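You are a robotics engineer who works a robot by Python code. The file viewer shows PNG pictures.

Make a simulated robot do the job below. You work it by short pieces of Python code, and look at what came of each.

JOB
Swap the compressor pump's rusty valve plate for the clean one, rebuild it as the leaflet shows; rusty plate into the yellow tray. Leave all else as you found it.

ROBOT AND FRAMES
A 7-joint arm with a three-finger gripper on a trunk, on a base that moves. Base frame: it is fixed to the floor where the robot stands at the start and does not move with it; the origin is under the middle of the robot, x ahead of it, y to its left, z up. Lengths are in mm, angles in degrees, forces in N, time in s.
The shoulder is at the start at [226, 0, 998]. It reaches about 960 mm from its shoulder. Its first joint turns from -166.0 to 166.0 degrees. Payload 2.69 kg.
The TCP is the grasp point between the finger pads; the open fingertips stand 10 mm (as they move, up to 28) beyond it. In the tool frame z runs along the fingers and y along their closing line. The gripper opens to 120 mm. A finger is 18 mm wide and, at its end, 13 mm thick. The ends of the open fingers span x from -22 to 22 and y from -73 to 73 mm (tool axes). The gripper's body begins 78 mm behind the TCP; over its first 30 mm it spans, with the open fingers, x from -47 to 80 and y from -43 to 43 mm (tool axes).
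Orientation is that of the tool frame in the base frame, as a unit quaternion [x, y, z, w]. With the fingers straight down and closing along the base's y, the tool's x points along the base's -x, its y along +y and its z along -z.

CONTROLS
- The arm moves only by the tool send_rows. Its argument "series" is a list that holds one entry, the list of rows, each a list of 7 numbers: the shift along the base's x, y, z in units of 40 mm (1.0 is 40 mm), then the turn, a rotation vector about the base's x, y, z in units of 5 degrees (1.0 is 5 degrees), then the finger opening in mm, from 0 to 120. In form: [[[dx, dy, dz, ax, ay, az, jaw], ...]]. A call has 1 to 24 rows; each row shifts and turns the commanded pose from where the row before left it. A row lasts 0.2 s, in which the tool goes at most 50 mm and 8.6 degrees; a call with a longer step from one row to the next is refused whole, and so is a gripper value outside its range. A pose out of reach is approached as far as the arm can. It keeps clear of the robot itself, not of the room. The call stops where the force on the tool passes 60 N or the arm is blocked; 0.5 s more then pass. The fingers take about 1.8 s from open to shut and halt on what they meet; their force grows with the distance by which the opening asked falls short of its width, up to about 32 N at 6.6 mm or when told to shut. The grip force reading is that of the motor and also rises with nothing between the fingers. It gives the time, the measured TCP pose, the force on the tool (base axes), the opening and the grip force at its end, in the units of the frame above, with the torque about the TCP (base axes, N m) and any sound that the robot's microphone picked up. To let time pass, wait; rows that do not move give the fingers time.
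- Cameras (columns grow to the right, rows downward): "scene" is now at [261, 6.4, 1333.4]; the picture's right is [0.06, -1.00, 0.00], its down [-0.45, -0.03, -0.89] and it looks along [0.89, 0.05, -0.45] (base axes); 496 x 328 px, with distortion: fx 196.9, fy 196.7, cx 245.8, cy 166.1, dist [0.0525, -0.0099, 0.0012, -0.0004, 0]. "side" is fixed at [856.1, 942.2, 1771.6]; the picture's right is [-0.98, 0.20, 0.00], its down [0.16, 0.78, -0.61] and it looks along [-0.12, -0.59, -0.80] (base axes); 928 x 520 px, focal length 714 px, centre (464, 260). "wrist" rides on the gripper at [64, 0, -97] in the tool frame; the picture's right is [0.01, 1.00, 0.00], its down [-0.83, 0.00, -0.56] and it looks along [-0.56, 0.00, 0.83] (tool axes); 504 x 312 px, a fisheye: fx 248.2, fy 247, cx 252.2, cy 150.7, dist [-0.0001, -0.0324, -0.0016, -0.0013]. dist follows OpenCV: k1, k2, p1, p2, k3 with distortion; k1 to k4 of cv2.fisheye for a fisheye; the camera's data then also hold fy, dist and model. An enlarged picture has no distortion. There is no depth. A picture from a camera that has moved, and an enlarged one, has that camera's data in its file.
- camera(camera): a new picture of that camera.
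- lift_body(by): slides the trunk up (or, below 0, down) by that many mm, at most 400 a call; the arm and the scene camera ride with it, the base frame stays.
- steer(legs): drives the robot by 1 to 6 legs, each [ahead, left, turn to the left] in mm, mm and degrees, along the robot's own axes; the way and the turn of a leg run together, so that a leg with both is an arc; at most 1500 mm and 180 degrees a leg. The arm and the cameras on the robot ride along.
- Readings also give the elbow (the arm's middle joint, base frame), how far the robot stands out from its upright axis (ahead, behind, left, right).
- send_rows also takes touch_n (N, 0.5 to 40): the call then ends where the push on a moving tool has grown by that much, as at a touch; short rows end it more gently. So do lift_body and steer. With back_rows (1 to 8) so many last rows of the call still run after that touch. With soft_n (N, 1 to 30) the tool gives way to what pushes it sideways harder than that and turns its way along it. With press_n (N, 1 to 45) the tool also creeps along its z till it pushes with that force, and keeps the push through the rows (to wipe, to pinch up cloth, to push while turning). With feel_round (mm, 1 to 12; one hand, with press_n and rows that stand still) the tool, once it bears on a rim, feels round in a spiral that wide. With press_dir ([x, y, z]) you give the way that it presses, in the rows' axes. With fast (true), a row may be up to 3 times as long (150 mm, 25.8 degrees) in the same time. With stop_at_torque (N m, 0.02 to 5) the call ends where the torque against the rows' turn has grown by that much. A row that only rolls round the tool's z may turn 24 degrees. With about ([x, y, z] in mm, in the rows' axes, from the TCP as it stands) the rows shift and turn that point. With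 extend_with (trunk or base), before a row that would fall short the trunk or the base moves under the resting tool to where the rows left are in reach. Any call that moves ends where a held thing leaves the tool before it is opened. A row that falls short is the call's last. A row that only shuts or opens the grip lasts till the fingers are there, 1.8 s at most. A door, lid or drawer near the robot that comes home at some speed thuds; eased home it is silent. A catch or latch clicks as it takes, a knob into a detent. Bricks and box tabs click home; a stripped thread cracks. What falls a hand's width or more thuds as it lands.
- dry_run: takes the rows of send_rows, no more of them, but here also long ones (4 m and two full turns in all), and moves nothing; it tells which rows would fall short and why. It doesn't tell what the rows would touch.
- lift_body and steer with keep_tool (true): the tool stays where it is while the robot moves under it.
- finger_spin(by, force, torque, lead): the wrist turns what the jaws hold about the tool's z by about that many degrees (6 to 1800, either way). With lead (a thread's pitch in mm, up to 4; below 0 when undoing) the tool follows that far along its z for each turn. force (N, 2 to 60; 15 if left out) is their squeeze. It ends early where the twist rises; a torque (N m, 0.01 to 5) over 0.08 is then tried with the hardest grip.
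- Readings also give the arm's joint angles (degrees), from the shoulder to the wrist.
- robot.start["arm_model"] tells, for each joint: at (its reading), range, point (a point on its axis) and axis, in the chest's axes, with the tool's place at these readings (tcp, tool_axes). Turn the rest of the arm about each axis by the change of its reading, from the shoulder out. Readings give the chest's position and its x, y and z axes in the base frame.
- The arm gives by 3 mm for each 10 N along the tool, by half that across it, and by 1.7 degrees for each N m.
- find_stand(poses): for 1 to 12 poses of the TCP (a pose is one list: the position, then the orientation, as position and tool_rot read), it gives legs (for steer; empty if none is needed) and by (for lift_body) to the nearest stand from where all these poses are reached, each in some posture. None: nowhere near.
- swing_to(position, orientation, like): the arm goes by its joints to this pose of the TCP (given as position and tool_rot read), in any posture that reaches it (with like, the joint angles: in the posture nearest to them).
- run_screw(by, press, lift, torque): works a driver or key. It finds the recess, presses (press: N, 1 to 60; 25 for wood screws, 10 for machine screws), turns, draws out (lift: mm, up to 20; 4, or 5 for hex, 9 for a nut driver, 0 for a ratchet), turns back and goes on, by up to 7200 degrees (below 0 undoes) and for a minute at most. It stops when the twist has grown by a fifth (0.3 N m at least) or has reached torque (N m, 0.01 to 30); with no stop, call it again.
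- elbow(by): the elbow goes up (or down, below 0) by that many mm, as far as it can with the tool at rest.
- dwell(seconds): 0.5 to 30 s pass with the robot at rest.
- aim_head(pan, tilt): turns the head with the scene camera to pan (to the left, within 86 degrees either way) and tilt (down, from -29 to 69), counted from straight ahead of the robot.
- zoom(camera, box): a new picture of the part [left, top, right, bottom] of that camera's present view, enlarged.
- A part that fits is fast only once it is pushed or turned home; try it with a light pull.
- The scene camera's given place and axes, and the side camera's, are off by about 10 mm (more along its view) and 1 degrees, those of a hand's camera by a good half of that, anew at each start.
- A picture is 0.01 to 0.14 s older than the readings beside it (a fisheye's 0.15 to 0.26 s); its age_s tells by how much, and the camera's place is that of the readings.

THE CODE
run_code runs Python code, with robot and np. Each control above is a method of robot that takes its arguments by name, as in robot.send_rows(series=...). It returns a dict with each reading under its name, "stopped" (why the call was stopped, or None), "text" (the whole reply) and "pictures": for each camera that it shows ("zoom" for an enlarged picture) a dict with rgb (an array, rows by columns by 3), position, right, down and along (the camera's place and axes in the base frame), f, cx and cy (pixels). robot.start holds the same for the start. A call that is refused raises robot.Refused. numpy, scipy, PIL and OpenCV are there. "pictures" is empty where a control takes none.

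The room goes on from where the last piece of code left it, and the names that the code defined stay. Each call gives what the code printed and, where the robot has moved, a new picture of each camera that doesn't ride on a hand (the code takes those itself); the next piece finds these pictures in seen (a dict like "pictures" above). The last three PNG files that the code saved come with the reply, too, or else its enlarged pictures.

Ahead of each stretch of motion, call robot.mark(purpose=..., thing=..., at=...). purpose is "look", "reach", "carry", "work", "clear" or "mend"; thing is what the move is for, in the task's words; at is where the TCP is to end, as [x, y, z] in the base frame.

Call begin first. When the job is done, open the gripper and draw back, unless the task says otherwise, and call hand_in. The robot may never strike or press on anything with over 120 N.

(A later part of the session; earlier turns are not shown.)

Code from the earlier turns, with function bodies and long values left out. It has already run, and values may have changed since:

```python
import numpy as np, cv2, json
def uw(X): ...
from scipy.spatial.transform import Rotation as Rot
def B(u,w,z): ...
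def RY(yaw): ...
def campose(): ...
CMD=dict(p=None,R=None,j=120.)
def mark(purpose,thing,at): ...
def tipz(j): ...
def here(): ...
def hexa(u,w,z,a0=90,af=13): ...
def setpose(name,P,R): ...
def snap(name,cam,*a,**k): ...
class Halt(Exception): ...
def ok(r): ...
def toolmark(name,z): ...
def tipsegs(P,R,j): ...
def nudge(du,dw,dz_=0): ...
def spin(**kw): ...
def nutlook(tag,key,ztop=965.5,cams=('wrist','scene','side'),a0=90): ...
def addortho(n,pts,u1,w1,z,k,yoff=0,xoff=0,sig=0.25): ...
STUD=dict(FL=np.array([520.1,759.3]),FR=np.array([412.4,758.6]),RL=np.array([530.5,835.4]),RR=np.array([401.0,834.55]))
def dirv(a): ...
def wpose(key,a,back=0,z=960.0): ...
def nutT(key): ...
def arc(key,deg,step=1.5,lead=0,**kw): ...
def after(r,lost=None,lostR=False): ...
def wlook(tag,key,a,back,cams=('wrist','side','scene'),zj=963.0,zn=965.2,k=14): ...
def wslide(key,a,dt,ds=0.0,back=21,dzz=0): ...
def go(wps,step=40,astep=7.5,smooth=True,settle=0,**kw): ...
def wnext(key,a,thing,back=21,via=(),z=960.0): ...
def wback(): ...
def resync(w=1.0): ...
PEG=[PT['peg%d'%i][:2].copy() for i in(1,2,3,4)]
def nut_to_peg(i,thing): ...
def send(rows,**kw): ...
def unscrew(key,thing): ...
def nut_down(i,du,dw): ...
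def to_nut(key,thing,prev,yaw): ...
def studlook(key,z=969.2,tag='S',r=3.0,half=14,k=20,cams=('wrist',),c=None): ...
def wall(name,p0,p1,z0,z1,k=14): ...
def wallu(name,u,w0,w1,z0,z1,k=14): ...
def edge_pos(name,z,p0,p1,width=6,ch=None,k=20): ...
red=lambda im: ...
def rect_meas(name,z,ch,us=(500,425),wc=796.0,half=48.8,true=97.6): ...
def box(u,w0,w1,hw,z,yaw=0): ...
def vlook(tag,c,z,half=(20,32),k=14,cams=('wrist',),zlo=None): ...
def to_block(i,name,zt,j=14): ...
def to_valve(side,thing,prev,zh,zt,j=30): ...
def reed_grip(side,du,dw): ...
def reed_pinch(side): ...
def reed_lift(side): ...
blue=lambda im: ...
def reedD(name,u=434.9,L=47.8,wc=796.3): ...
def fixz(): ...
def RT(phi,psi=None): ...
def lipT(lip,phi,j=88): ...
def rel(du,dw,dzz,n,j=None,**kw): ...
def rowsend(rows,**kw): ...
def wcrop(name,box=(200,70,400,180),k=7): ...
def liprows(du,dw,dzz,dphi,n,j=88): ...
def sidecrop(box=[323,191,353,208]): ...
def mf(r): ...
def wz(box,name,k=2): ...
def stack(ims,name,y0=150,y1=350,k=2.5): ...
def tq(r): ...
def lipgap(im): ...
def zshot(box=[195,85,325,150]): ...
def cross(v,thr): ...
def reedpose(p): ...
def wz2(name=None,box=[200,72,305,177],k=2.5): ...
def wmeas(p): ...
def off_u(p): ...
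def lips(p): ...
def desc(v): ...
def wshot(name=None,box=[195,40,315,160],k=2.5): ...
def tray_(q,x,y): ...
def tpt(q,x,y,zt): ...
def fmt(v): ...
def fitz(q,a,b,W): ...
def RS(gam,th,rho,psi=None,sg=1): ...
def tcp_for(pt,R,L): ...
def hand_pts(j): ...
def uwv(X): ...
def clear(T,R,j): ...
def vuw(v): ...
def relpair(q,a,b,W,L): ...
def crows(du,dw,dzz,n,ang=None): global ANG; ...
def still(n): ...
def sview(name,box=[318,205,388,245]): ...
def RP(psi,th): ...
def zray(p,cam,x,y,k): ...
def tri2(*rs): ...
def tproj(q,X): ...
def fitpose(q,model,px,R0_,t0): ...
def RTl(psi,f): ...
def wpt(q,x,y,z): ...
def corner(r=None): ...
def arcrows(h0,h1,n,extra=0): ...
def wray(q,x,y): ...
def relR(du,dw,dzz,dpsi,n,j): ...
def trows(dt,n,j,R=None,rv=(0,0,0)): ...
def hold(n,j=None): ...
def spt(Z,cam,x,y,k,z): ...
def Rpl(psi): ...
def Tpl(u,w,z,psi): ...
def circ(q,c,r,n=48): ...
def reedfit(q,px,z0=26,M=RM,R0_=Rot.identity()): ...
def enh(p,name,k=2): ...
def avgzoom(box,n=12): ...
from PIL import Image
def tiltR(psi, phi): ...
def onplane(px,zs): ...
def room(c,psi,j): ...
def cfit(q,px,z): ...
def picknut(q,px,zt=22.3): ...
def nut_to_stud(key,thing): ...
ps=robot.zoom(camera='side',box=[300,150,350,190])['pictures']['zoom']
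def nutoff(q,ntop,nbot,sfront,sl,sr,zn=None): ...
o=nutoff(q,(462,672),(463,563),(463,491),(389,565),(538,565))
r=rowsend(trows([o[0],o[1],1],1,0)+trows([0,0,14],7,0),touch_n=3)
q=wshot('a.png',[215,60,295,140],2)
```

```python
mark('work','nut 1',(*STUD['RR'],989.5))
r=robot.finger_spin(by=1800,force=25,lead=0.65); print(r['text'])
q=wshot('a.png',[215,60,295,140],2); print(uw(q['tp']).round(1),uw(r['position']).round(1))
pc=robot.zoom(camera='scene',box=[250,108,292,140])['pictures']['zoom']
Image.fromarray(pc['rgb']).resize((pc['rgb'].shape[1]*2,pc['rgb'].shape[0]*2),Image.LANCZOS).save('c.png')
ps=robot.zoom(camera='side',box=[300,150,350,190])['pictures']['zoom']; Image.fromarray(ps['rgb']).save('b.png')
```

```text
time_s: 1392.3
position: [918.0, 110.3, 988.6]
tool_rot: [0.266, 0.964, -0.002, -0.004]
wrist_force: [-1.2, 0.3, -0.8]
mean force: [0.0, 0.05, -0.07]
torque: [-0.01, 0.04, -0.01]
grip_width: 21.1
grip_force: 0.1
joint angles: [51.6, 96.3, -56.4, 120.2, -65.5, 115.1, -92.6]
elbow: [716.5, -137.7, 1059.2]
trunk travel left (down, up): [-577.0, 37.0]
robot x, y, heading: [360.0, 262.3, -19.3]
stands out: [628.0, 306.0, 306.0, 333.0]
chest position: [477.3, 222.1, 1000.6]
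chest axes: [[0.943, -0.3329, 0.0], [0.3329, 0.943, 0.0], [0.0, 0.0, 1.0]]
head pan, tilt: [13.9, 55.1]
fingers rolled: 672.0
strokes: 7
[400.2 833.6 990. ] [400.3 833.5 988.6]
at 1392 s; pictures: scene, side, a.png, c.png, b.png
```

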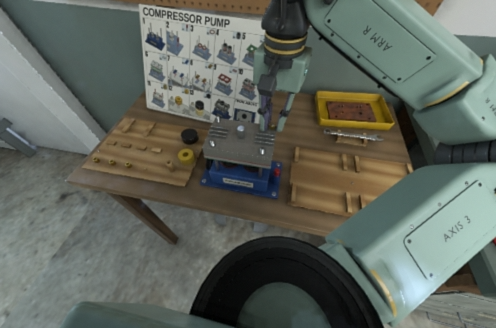

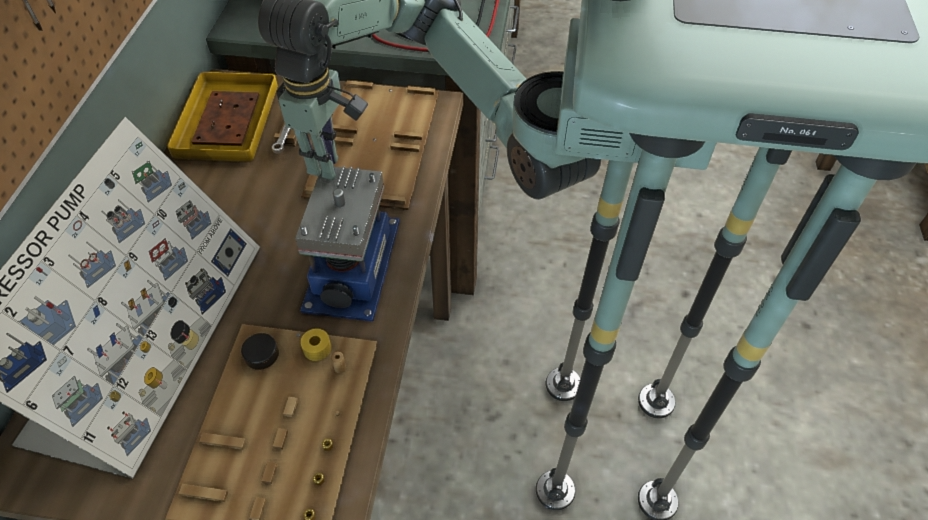

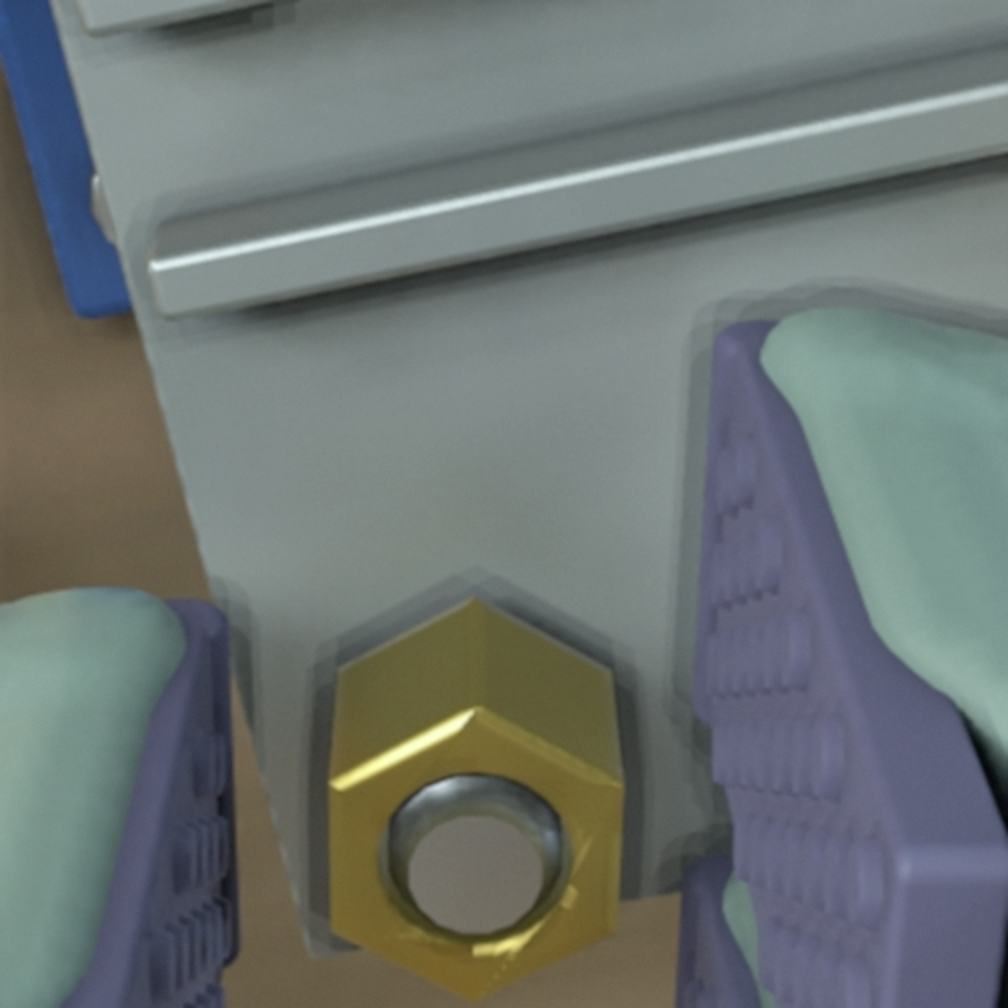

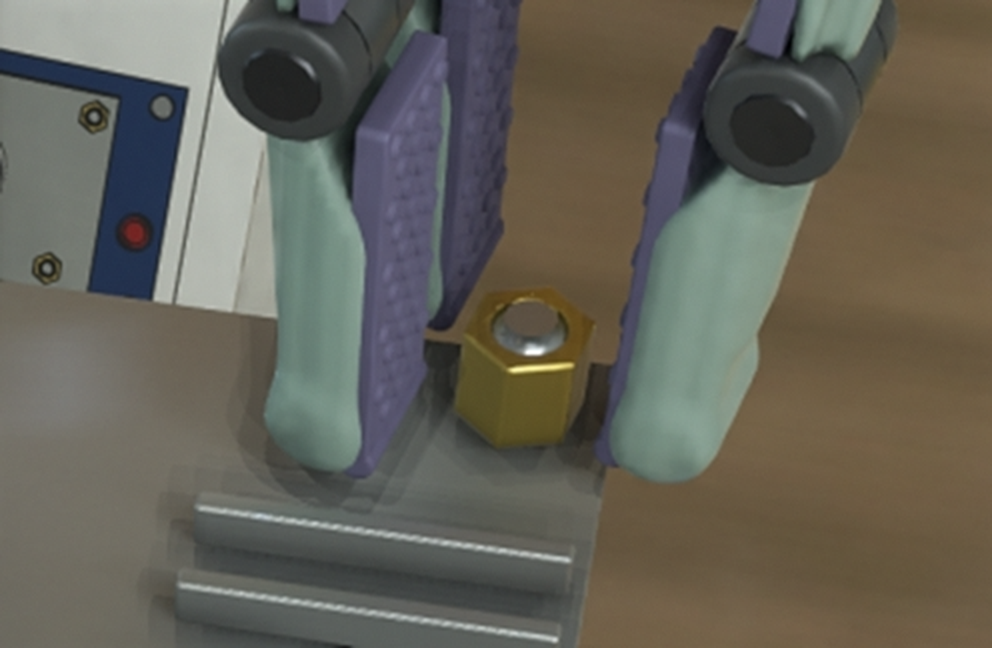

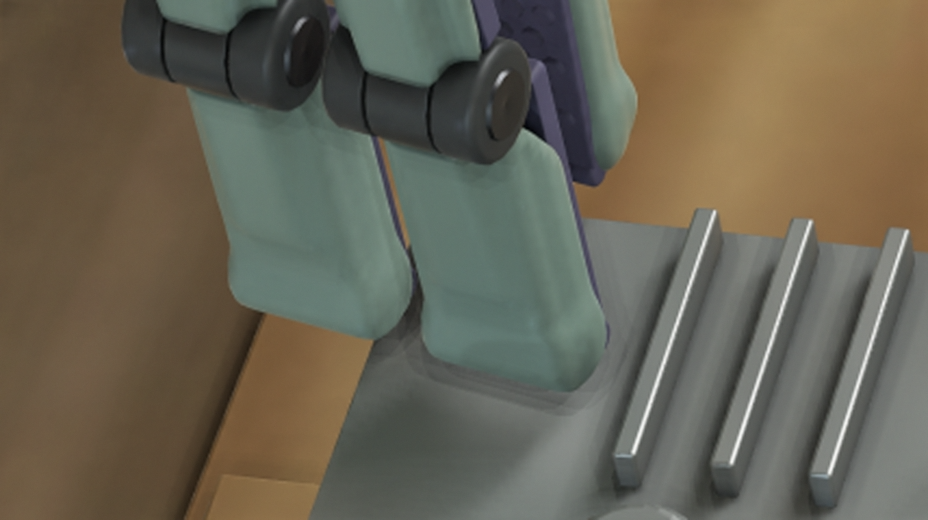

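```python
def spin2(lead=0.1,by=1800):
    r=robot.finger_spin(by=by,force=25,lead=lead)
    print('t',r['time_s'],uw(r['position']).round(1),'T',r['torque'],'g',r['grip_width'],'J',np.round(r['joint angles']).tolist(),r['stopped'],'|',r['text'].split('head pan')[1].split('\n',1)[1].replace('\n','; '))
    return r
def nutpics(key):
    q=wshot('a.png',[215,65,295,145],2)
    X=B(*STUD[key],962); p=robot.camera(camera='scene')['pictures']['scene']; v=X-p['position']; z=v@p['along']
    x=p['cx']+p['f']*(v@p['right'])/z; y=p['cy']+p['f']*(v@p['down'])/z
    pc=robot.zoom(camera='scene',box=[int(x-21),int(y-16),int(x+21),int(y+16)])['pictures']['zoom']
    Image.fromarray(pc['rgb']).resize((pc['rgb'].shape[1]*2,pc['rgb'].shape[0]*2),Image.LANCZOS).save('c.png'); return q
r=spin2()
q=nutpics('RR')
```

```text
t 1455.5 [400.7 833.5 988.4] T [-0.02, 0.03, -0.01] g 19.0 J [51.0, 98.0, -57.0, 119.0, -64.0, 115.0, -87.0] None | fingers rolled: 726.0; strokes: 7
at 1456 s; pictures: scene, side, a.png, c.png
```

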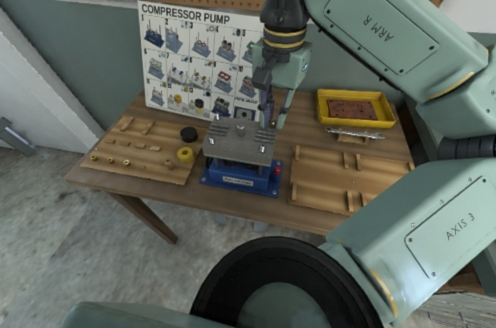

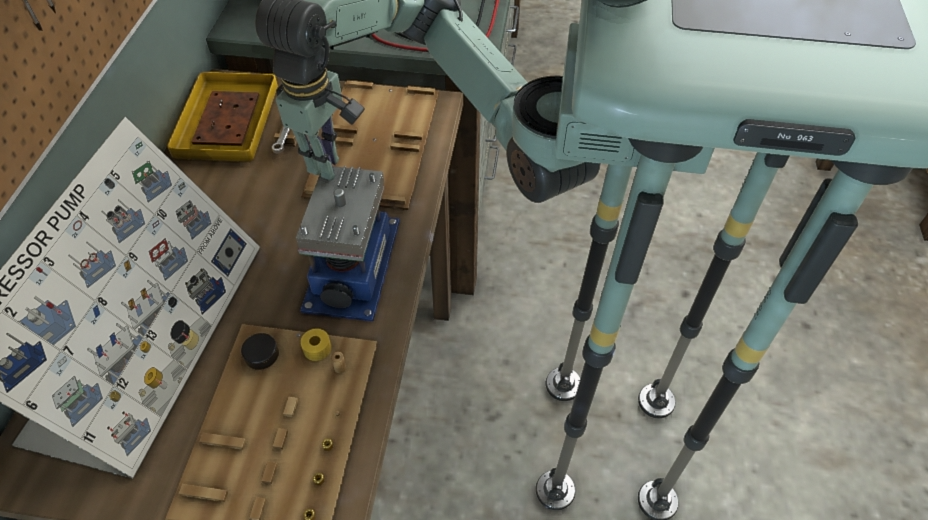

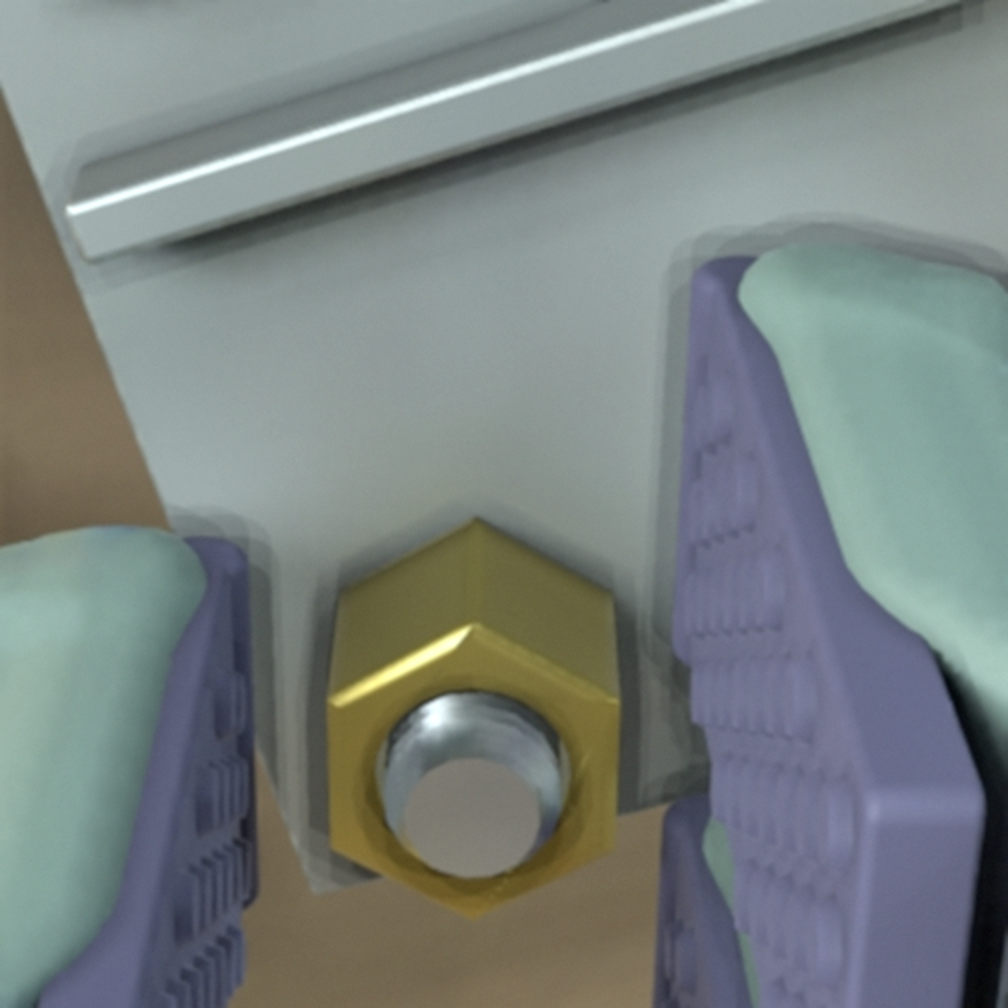

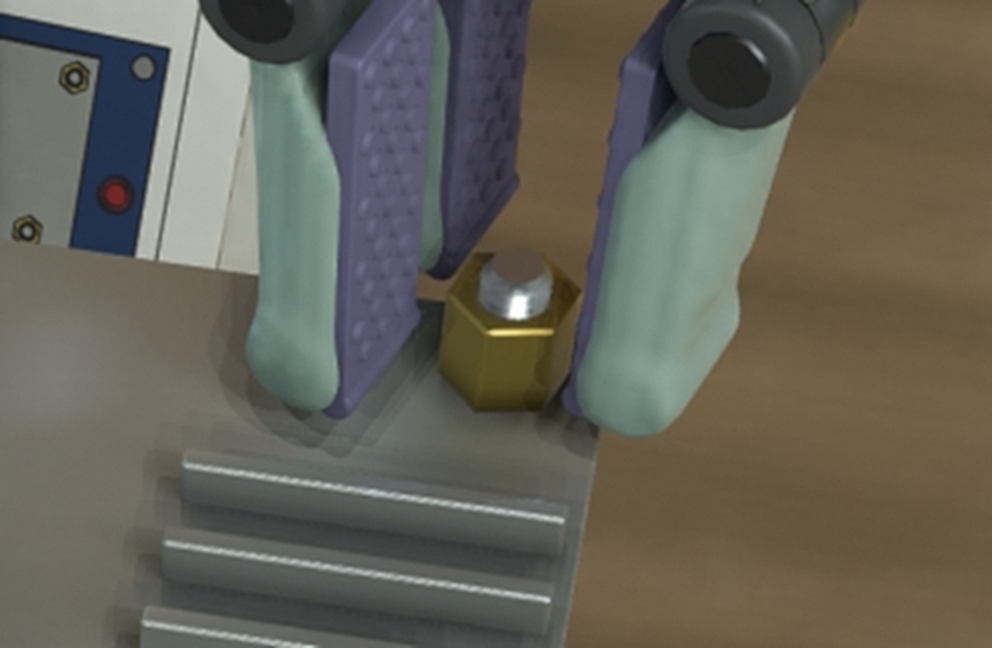

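```python
r=spin2(by=400)
q=nutpics('RR')
```

```text
t 1487.1 [402.  833.1 987.8] T [0.03, -0.02, 0.03] g 18.5 J [54.0, 104.0, -60.0, 118.0, -61.0, 110.0, -17.0] it turns too hard, or the strokes slip, at about 0.12 N m | fingers rolled: 232.0; strokes: 5; stopped: it turns too hard, or the strokes slip, at about 0.12 N m
at 1487 s; pictures: scene, side, a.png, c.png
```

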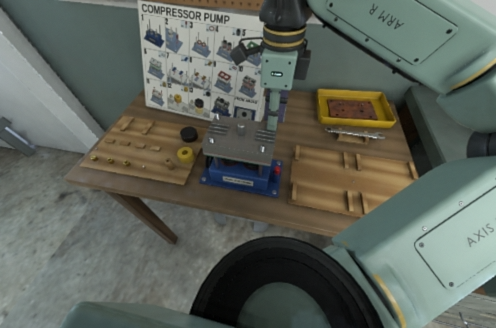

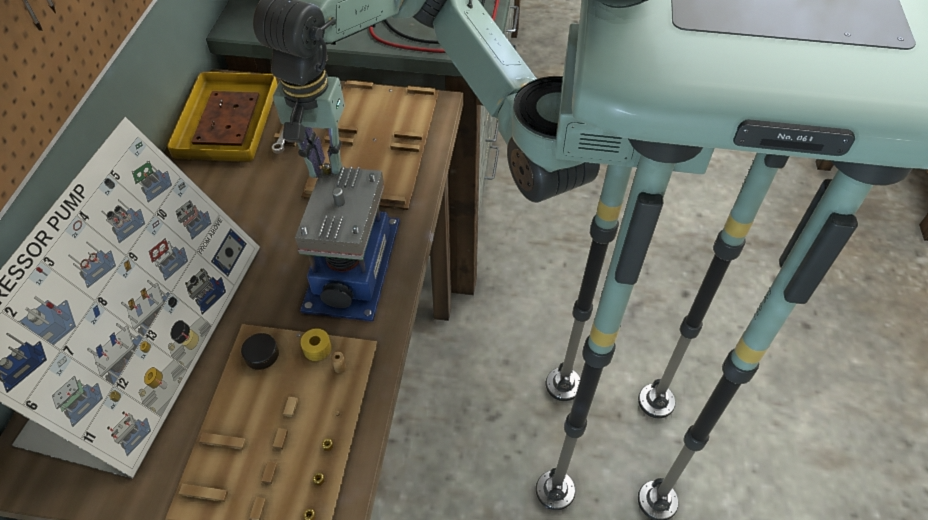

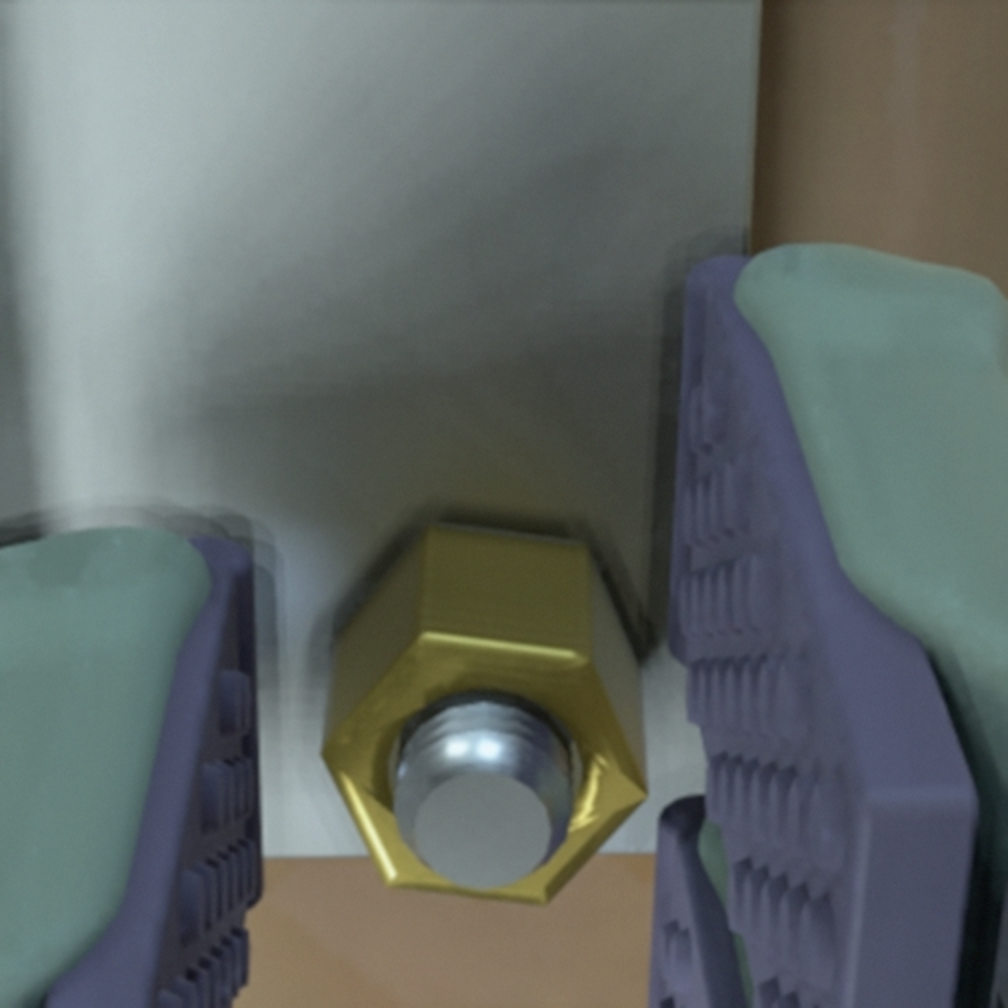

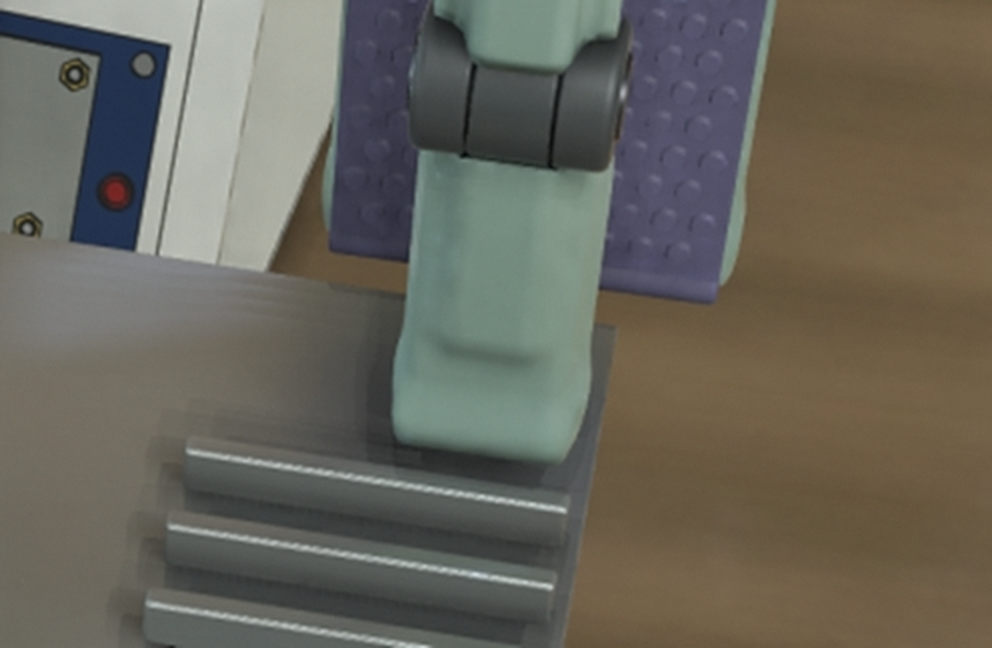

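```python
def nutheight(q,stop_c,ntop_c):
    zs=(uw(q['tp'])[2]+uw(r['position'])[2])/2-969.2; s=tpt(q,*stop_c,zs)
    zz=np.arange(zs-2,zs+8,0.05); e=[abs(tpt(q,*ntop_c,z)[0]-s[0]) for z in zz]; print('stud stands out',round(zz[int(np.argmin(e))]-zs,2))
nutheight(q,(482,830),(484,775))
def to_peg(i,prev,thing):
    global r,q
    cp,cR=campose(); CMD['p']=(cp+np.array(r['position']))/2
    ya=((cR*RY(0).inv()).as_euler('zyx',degrees=True)[0]+(Rot.from_quat(r['tool_rot'])*RY(0).inv()).as_euler('zyx',degrees=True)[0])/2
    CMD['R']=RY(ya); CMD['j']=r['grip_width']; h=here(); print('psi',round(ya,1))
    mark('reach',thing,(*PEG[i],839))
    wps=[((h[0],h[1],1000),None,23,12),((h[0]+15,h[1]-2,1024),ya*0.9,23,25),((620,(h[1]+754)/2,1015),ya*0.35,23),((PEG[i][0]-20,757,915),0,23),((*PEG[i],882),0,23,25),((*PEG[i],858),0,23,14)]
    r=go(wps,step=44,astep=8,settle=3)
    q=wshot('a.png',[215,60,295,140],2); print(uw(q['tp']).round(1))
print((Rot.from_quat(r['tool_rot'])*RY(0).inv()).as_euler('zyx',degrees=True))
to_peg(1,'nut 1','nut 2')
```

```text
stud stands out 5.05
[-91.4   1.9  -0.5]
psi -91.4
t1492.0 read [791.7, 755.1, 857.8] F [-0.0, -0.7, -0.9] T [0.0, 0.03, 0.0] g 23.0 0.1 J [-8, 102, -85, 99, -78, 95, -73]
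    mean force: [-0.08, 0.3, 0.2]
    est [791.74, 754.56, 858.0] rot [-0.5, -0.93, 0.11] resid [0.6, 0.9, -0.0] [-0.85, -1.57, 0.19]
[792.2 754.6 858.2]
at 1492 s; pictures: scene, side, a.png
```

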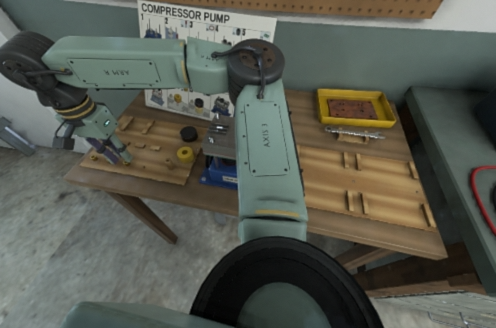

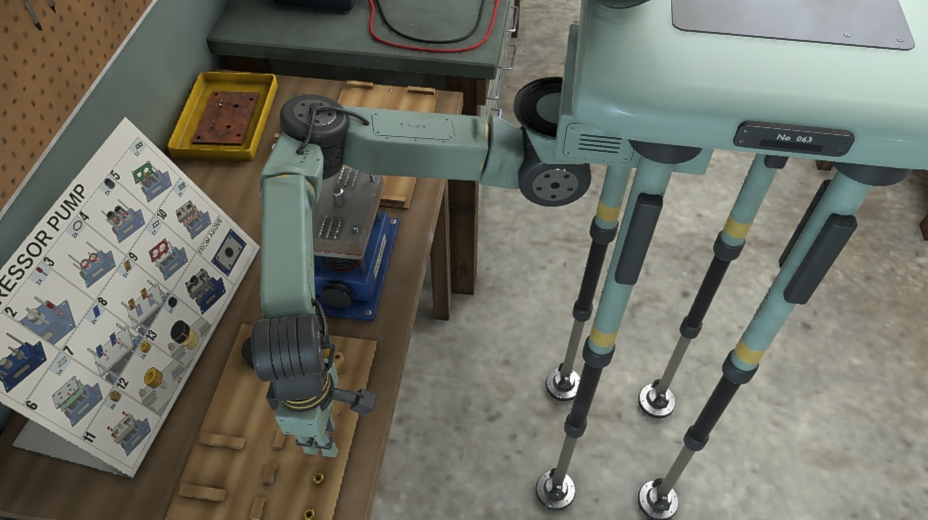

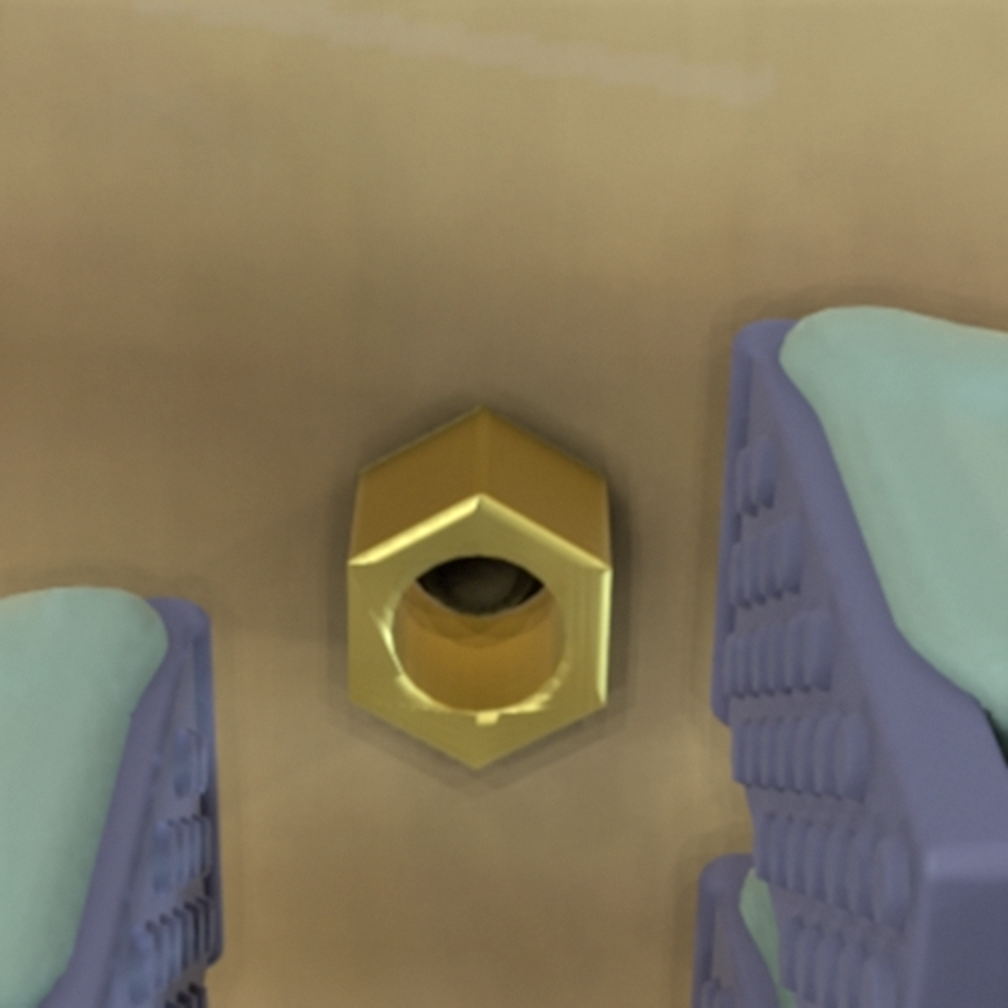

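```python
def meanR(r,cR): 
    Rm=Rot.from_quat(r['tool_rot']); return Rot.from_rotvec((cR*Rm.inv()).as_rotvec()/2)*Rm
def picknut(q,px,r,zt=22.3):
    z=(uw(q['tp'])[2]+uw(r['position'])[2])/2-816.5; c=tpt(q,*px,z); print('nut in tool',c.round(2))
    Rm=meanR(r,q['tR']); d=Rm.apply(c)-RY(0).apply([0.2,0,zt]); rv=(RY(0)*Rm.inv()).as_rotvec(degrees=True); print('tilt fix',rv.round(2))
    d1=d+np.array([0,0,6.]); rows=[[*(d1/80),*(rv/10),23]]*2+rel(0,0,-6,2,23)
    r=rowsend([[float(x) for x in w] for w in rows],touch_n=3); CMD['R']=RY(0)
    if r['stopped']: return r
    return rowsend(hold(3,0))
r=picknut(q,(479,634),r)
if not r['stopped']:
    r=nut_to_stud('FL','nut 2')
q=wshot('a.png',[215,60,295,140],2); print(uw(q['tp']).round(1))
```

```text
nut in tool [ 1.   0.9 41.5]
tilt fix [ 1.8  0.3 -0.2]
t 1493.3 [791.9 755.1 836.9] F(u,w,z) [-0.2 -1.2  0.2] T [0.0, 0.01, 0.01] g 23.0 0.1 None
t 1494.9 [791.9 755.2 836.9] F(u,w,z) [-0.4 -0.4  0.9] T [-0.01, -0.01, -0.02] g 13.1 31.9 None
t1499.4 read [520.5, 758.2, 1008.6] F [-0.6, -0.2, 0.2] T [0.02, 0.02, 0.02] g 13.1 32.0 J [38, 109, -56, 123, -54, 106, -84]
    mean force: [-0.22, 0.06, 0.02]
    est [519.64, 758.57, 1007.99] rot [-0.02, -0.18, 0.12] resid [-0.6, -1.0, 1.4] [-0.03, -0.31, 0.2]
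[ 518.4  758.3 1008.2]
at 1499 s; pictures: scene, side, a.png
```

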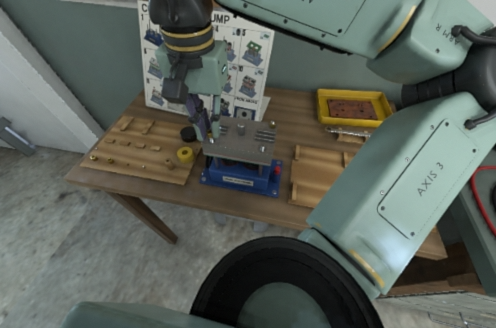

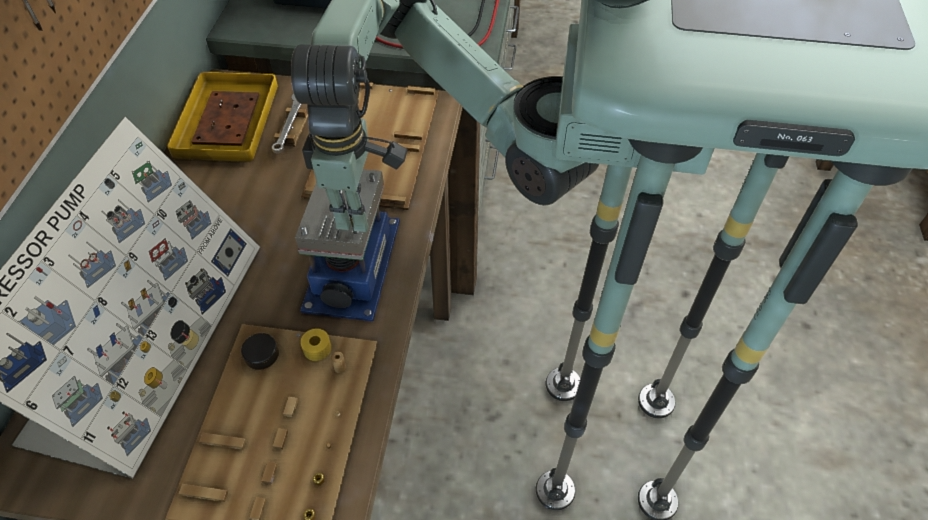

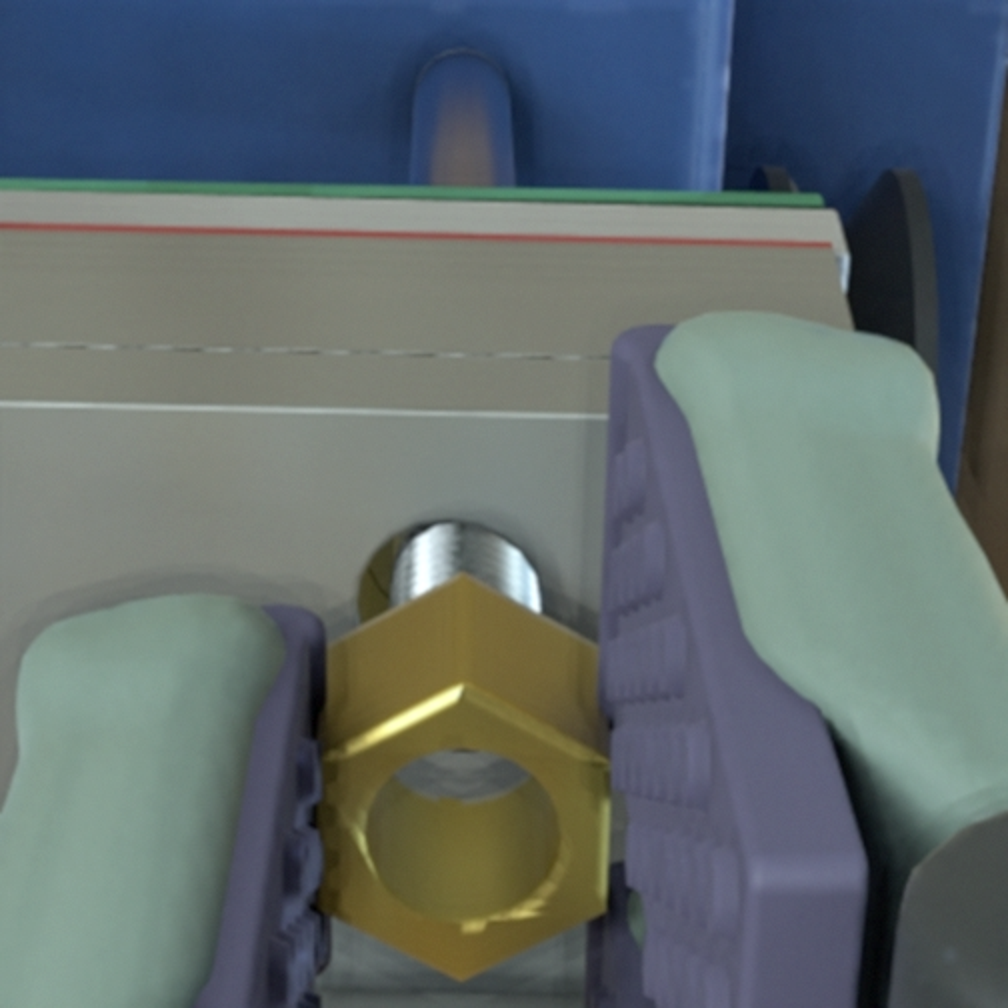

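```python
o=nutoff(q,(464,683),(464,572),(463,521),(390,600),(541,600),zn=21.5)
CMD['R']=RY(0)
r=rowsend(trows([o[0],o[1],2],1,0)+trows([0,0,17],7,0),touch_n=3)
q=wshot('a.png',[215,60,295,140],2); print(uw(q['tp']).round(1))
```

```text
nut edge [ 7.8 -0.  21.5] [ 7.8  0.1 33.4] nut [0.3 0.1] stud [-2.4  0.4] dia 8.15 off [-2.8  0.3]
t 1500.8 [ 521.5  761.8 1001.9] F(u,w,z) [ 0.2 -0.2  0.6] T [0.0, 0.01, 0.01] g 13.1 32.3 stopped in row 4: the force on the tool changed by as much as was asked; the commanded pose now lies on the row's line, as far along as the tool got
[ 521.5  761.3 1001.7]
at 1501 s; pictures: scene, side, a.png
```

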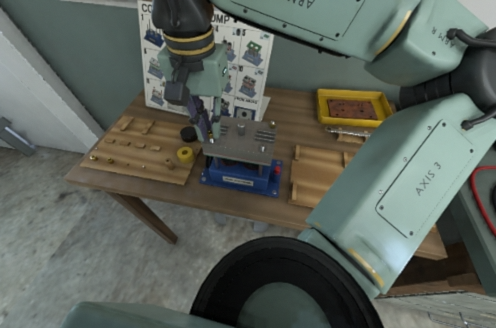

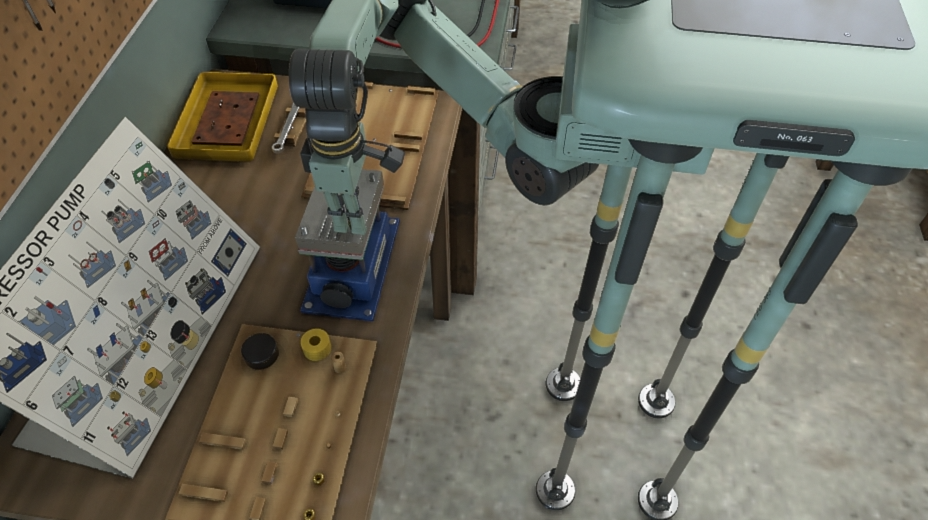

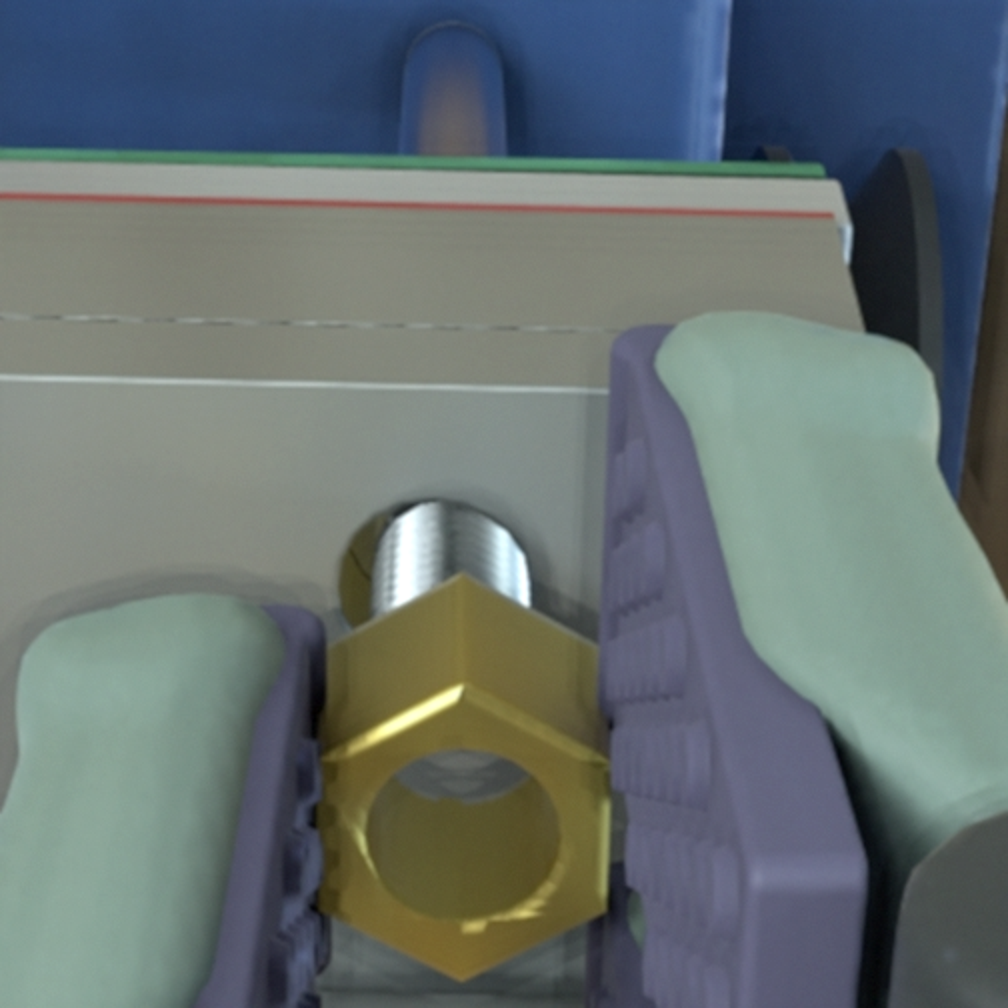

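```python
o=nutoff(q,(463,683),(463,572),(449,499),(373,590),(531,590),zn=21.5)
print(wpt(q,449,499,953.3).round(2),wpt(q,300,383,953.3).round(2))
ps=robot.zoom(camera='side',box=[325,205,375,245])['pictures']['zoom']; Image.fromarray(ps['rgb']).save('b.png')
pc=robot.zoom(camera='scene',box=[192,122,234,154])['pictures']['zoom']
Image.fromarray(pc['rgb']).resize((pc['rgb'].shape[1]*2,pc['rgb'].shape[0]*2),Image.LANCZOS).save('c.png')
```

```text
nut edge [ 7.8 -0.1 21.5] [ 7.8  0.  33.4] nut [0.3 0. ] stud [ 1.3 -0.4] dia 8.15 off [ 1.  -0.4]
[520.8 755.9 953.3] [513.3 749.9 953.3]
at 1501 s; pictures: b.png, c.png
```

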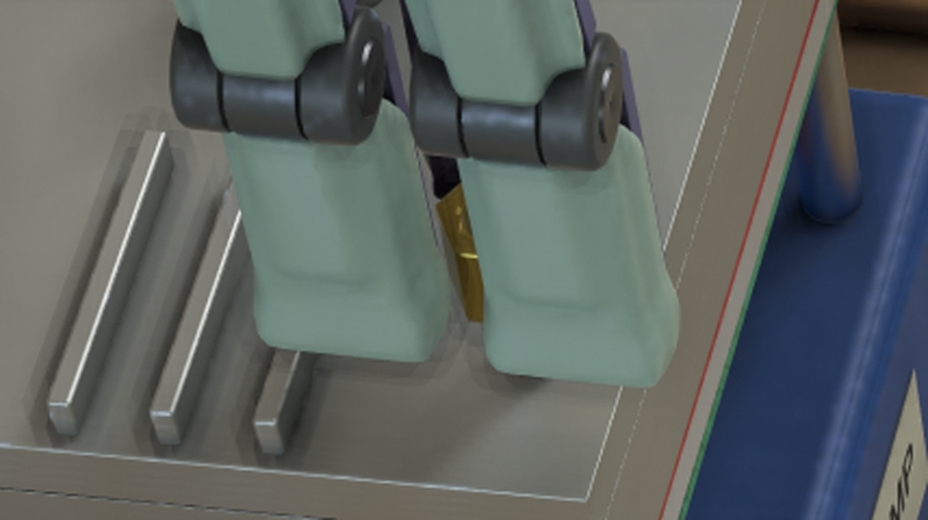

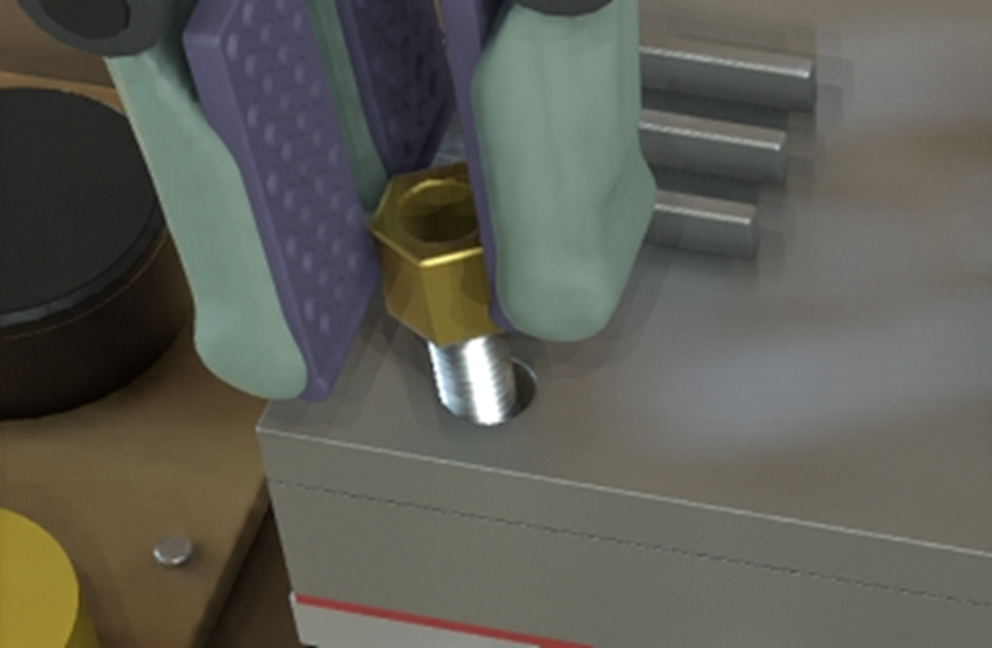

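```python
r=rowsend(trows([o[0]+0.1,o[1],-0.3],1,0)+trows([0,0,12.5],6,0),touch_n=3)
q=wshot('a.png',[215,60,295,140],2); print(uw(q['tp']).round(1))
```

```text
t 1502.9 [519.8 761.  991.6] F(u,w,z) [ 0.1 -1.3  0.2] T [-0.02, 0.0, 0.0] g 13.1 32.0 stopped in row 7: the force on the tool changed by as much as was asked; the commanded pose now lies on the row's line, as far along as the tool got
[519.8 760.  992.5]
at 1503 s; pictures: scene, side, a.png
```

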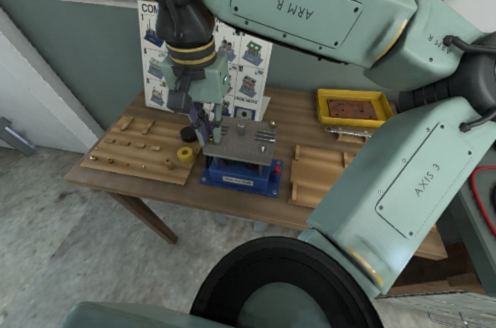

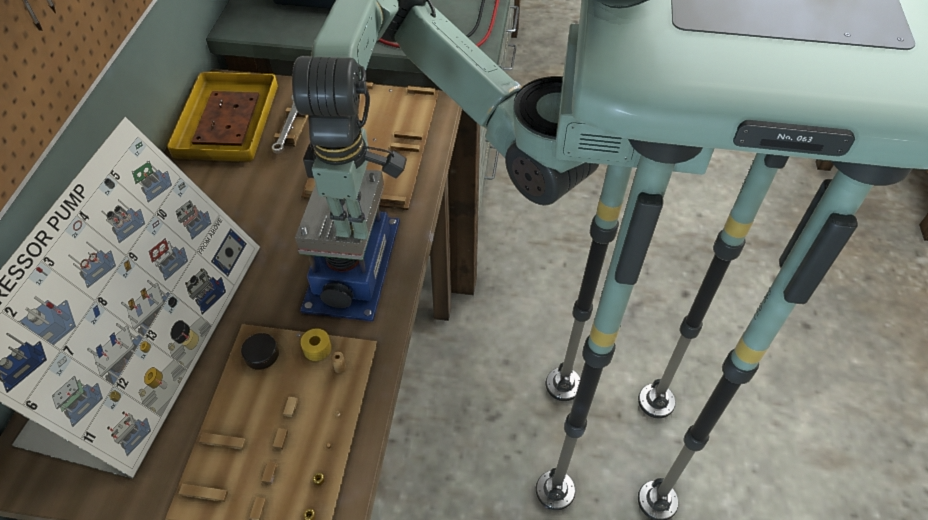

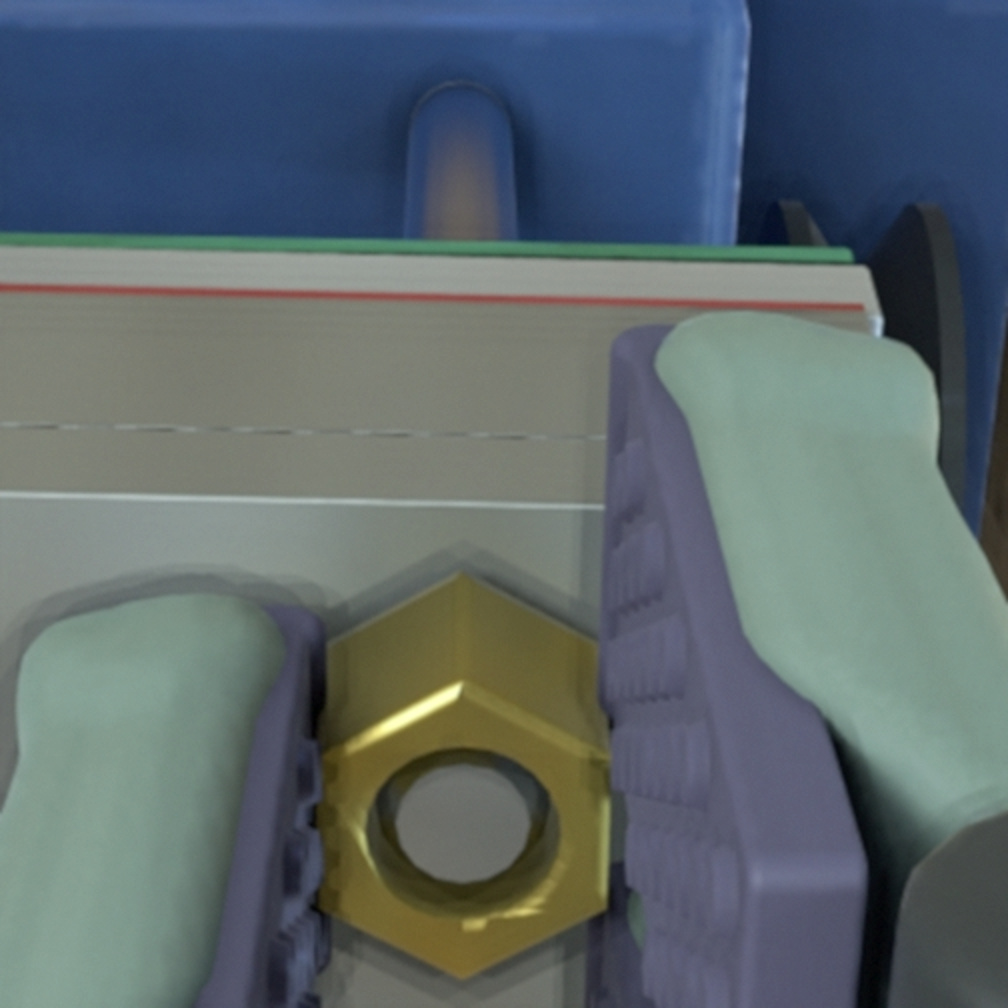

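```python
def screw_on(key,thing):
    global r,q
    mark('work',thing,(*STUD[key],989.5))
    for i in range(4):
        z=uw(r['position'])[2]
        r=spin2(lead=0.25 if (i==0 or z>990.3) else 0.05)
        if r['stopped']: break
    q=nutpics(key)
screw_on('FL','nut 2')
```

```text
t 1562.7 [520.6 758.1 990. ] T [0.0, -0.02, 0.05] g 20.8 J [33.0, 100.0, -54.0, 125.0, -60.0, 112.0, -30.0] it turns too hard, or the strokes slip, at about 0.31 N m | fingers rolled: 815.0; strokes: 8; stopped: it turns too hard, or the strokes slip, at about 0.31 N m
at 1563 s; pictures: scene, side, a.png, c.png
```

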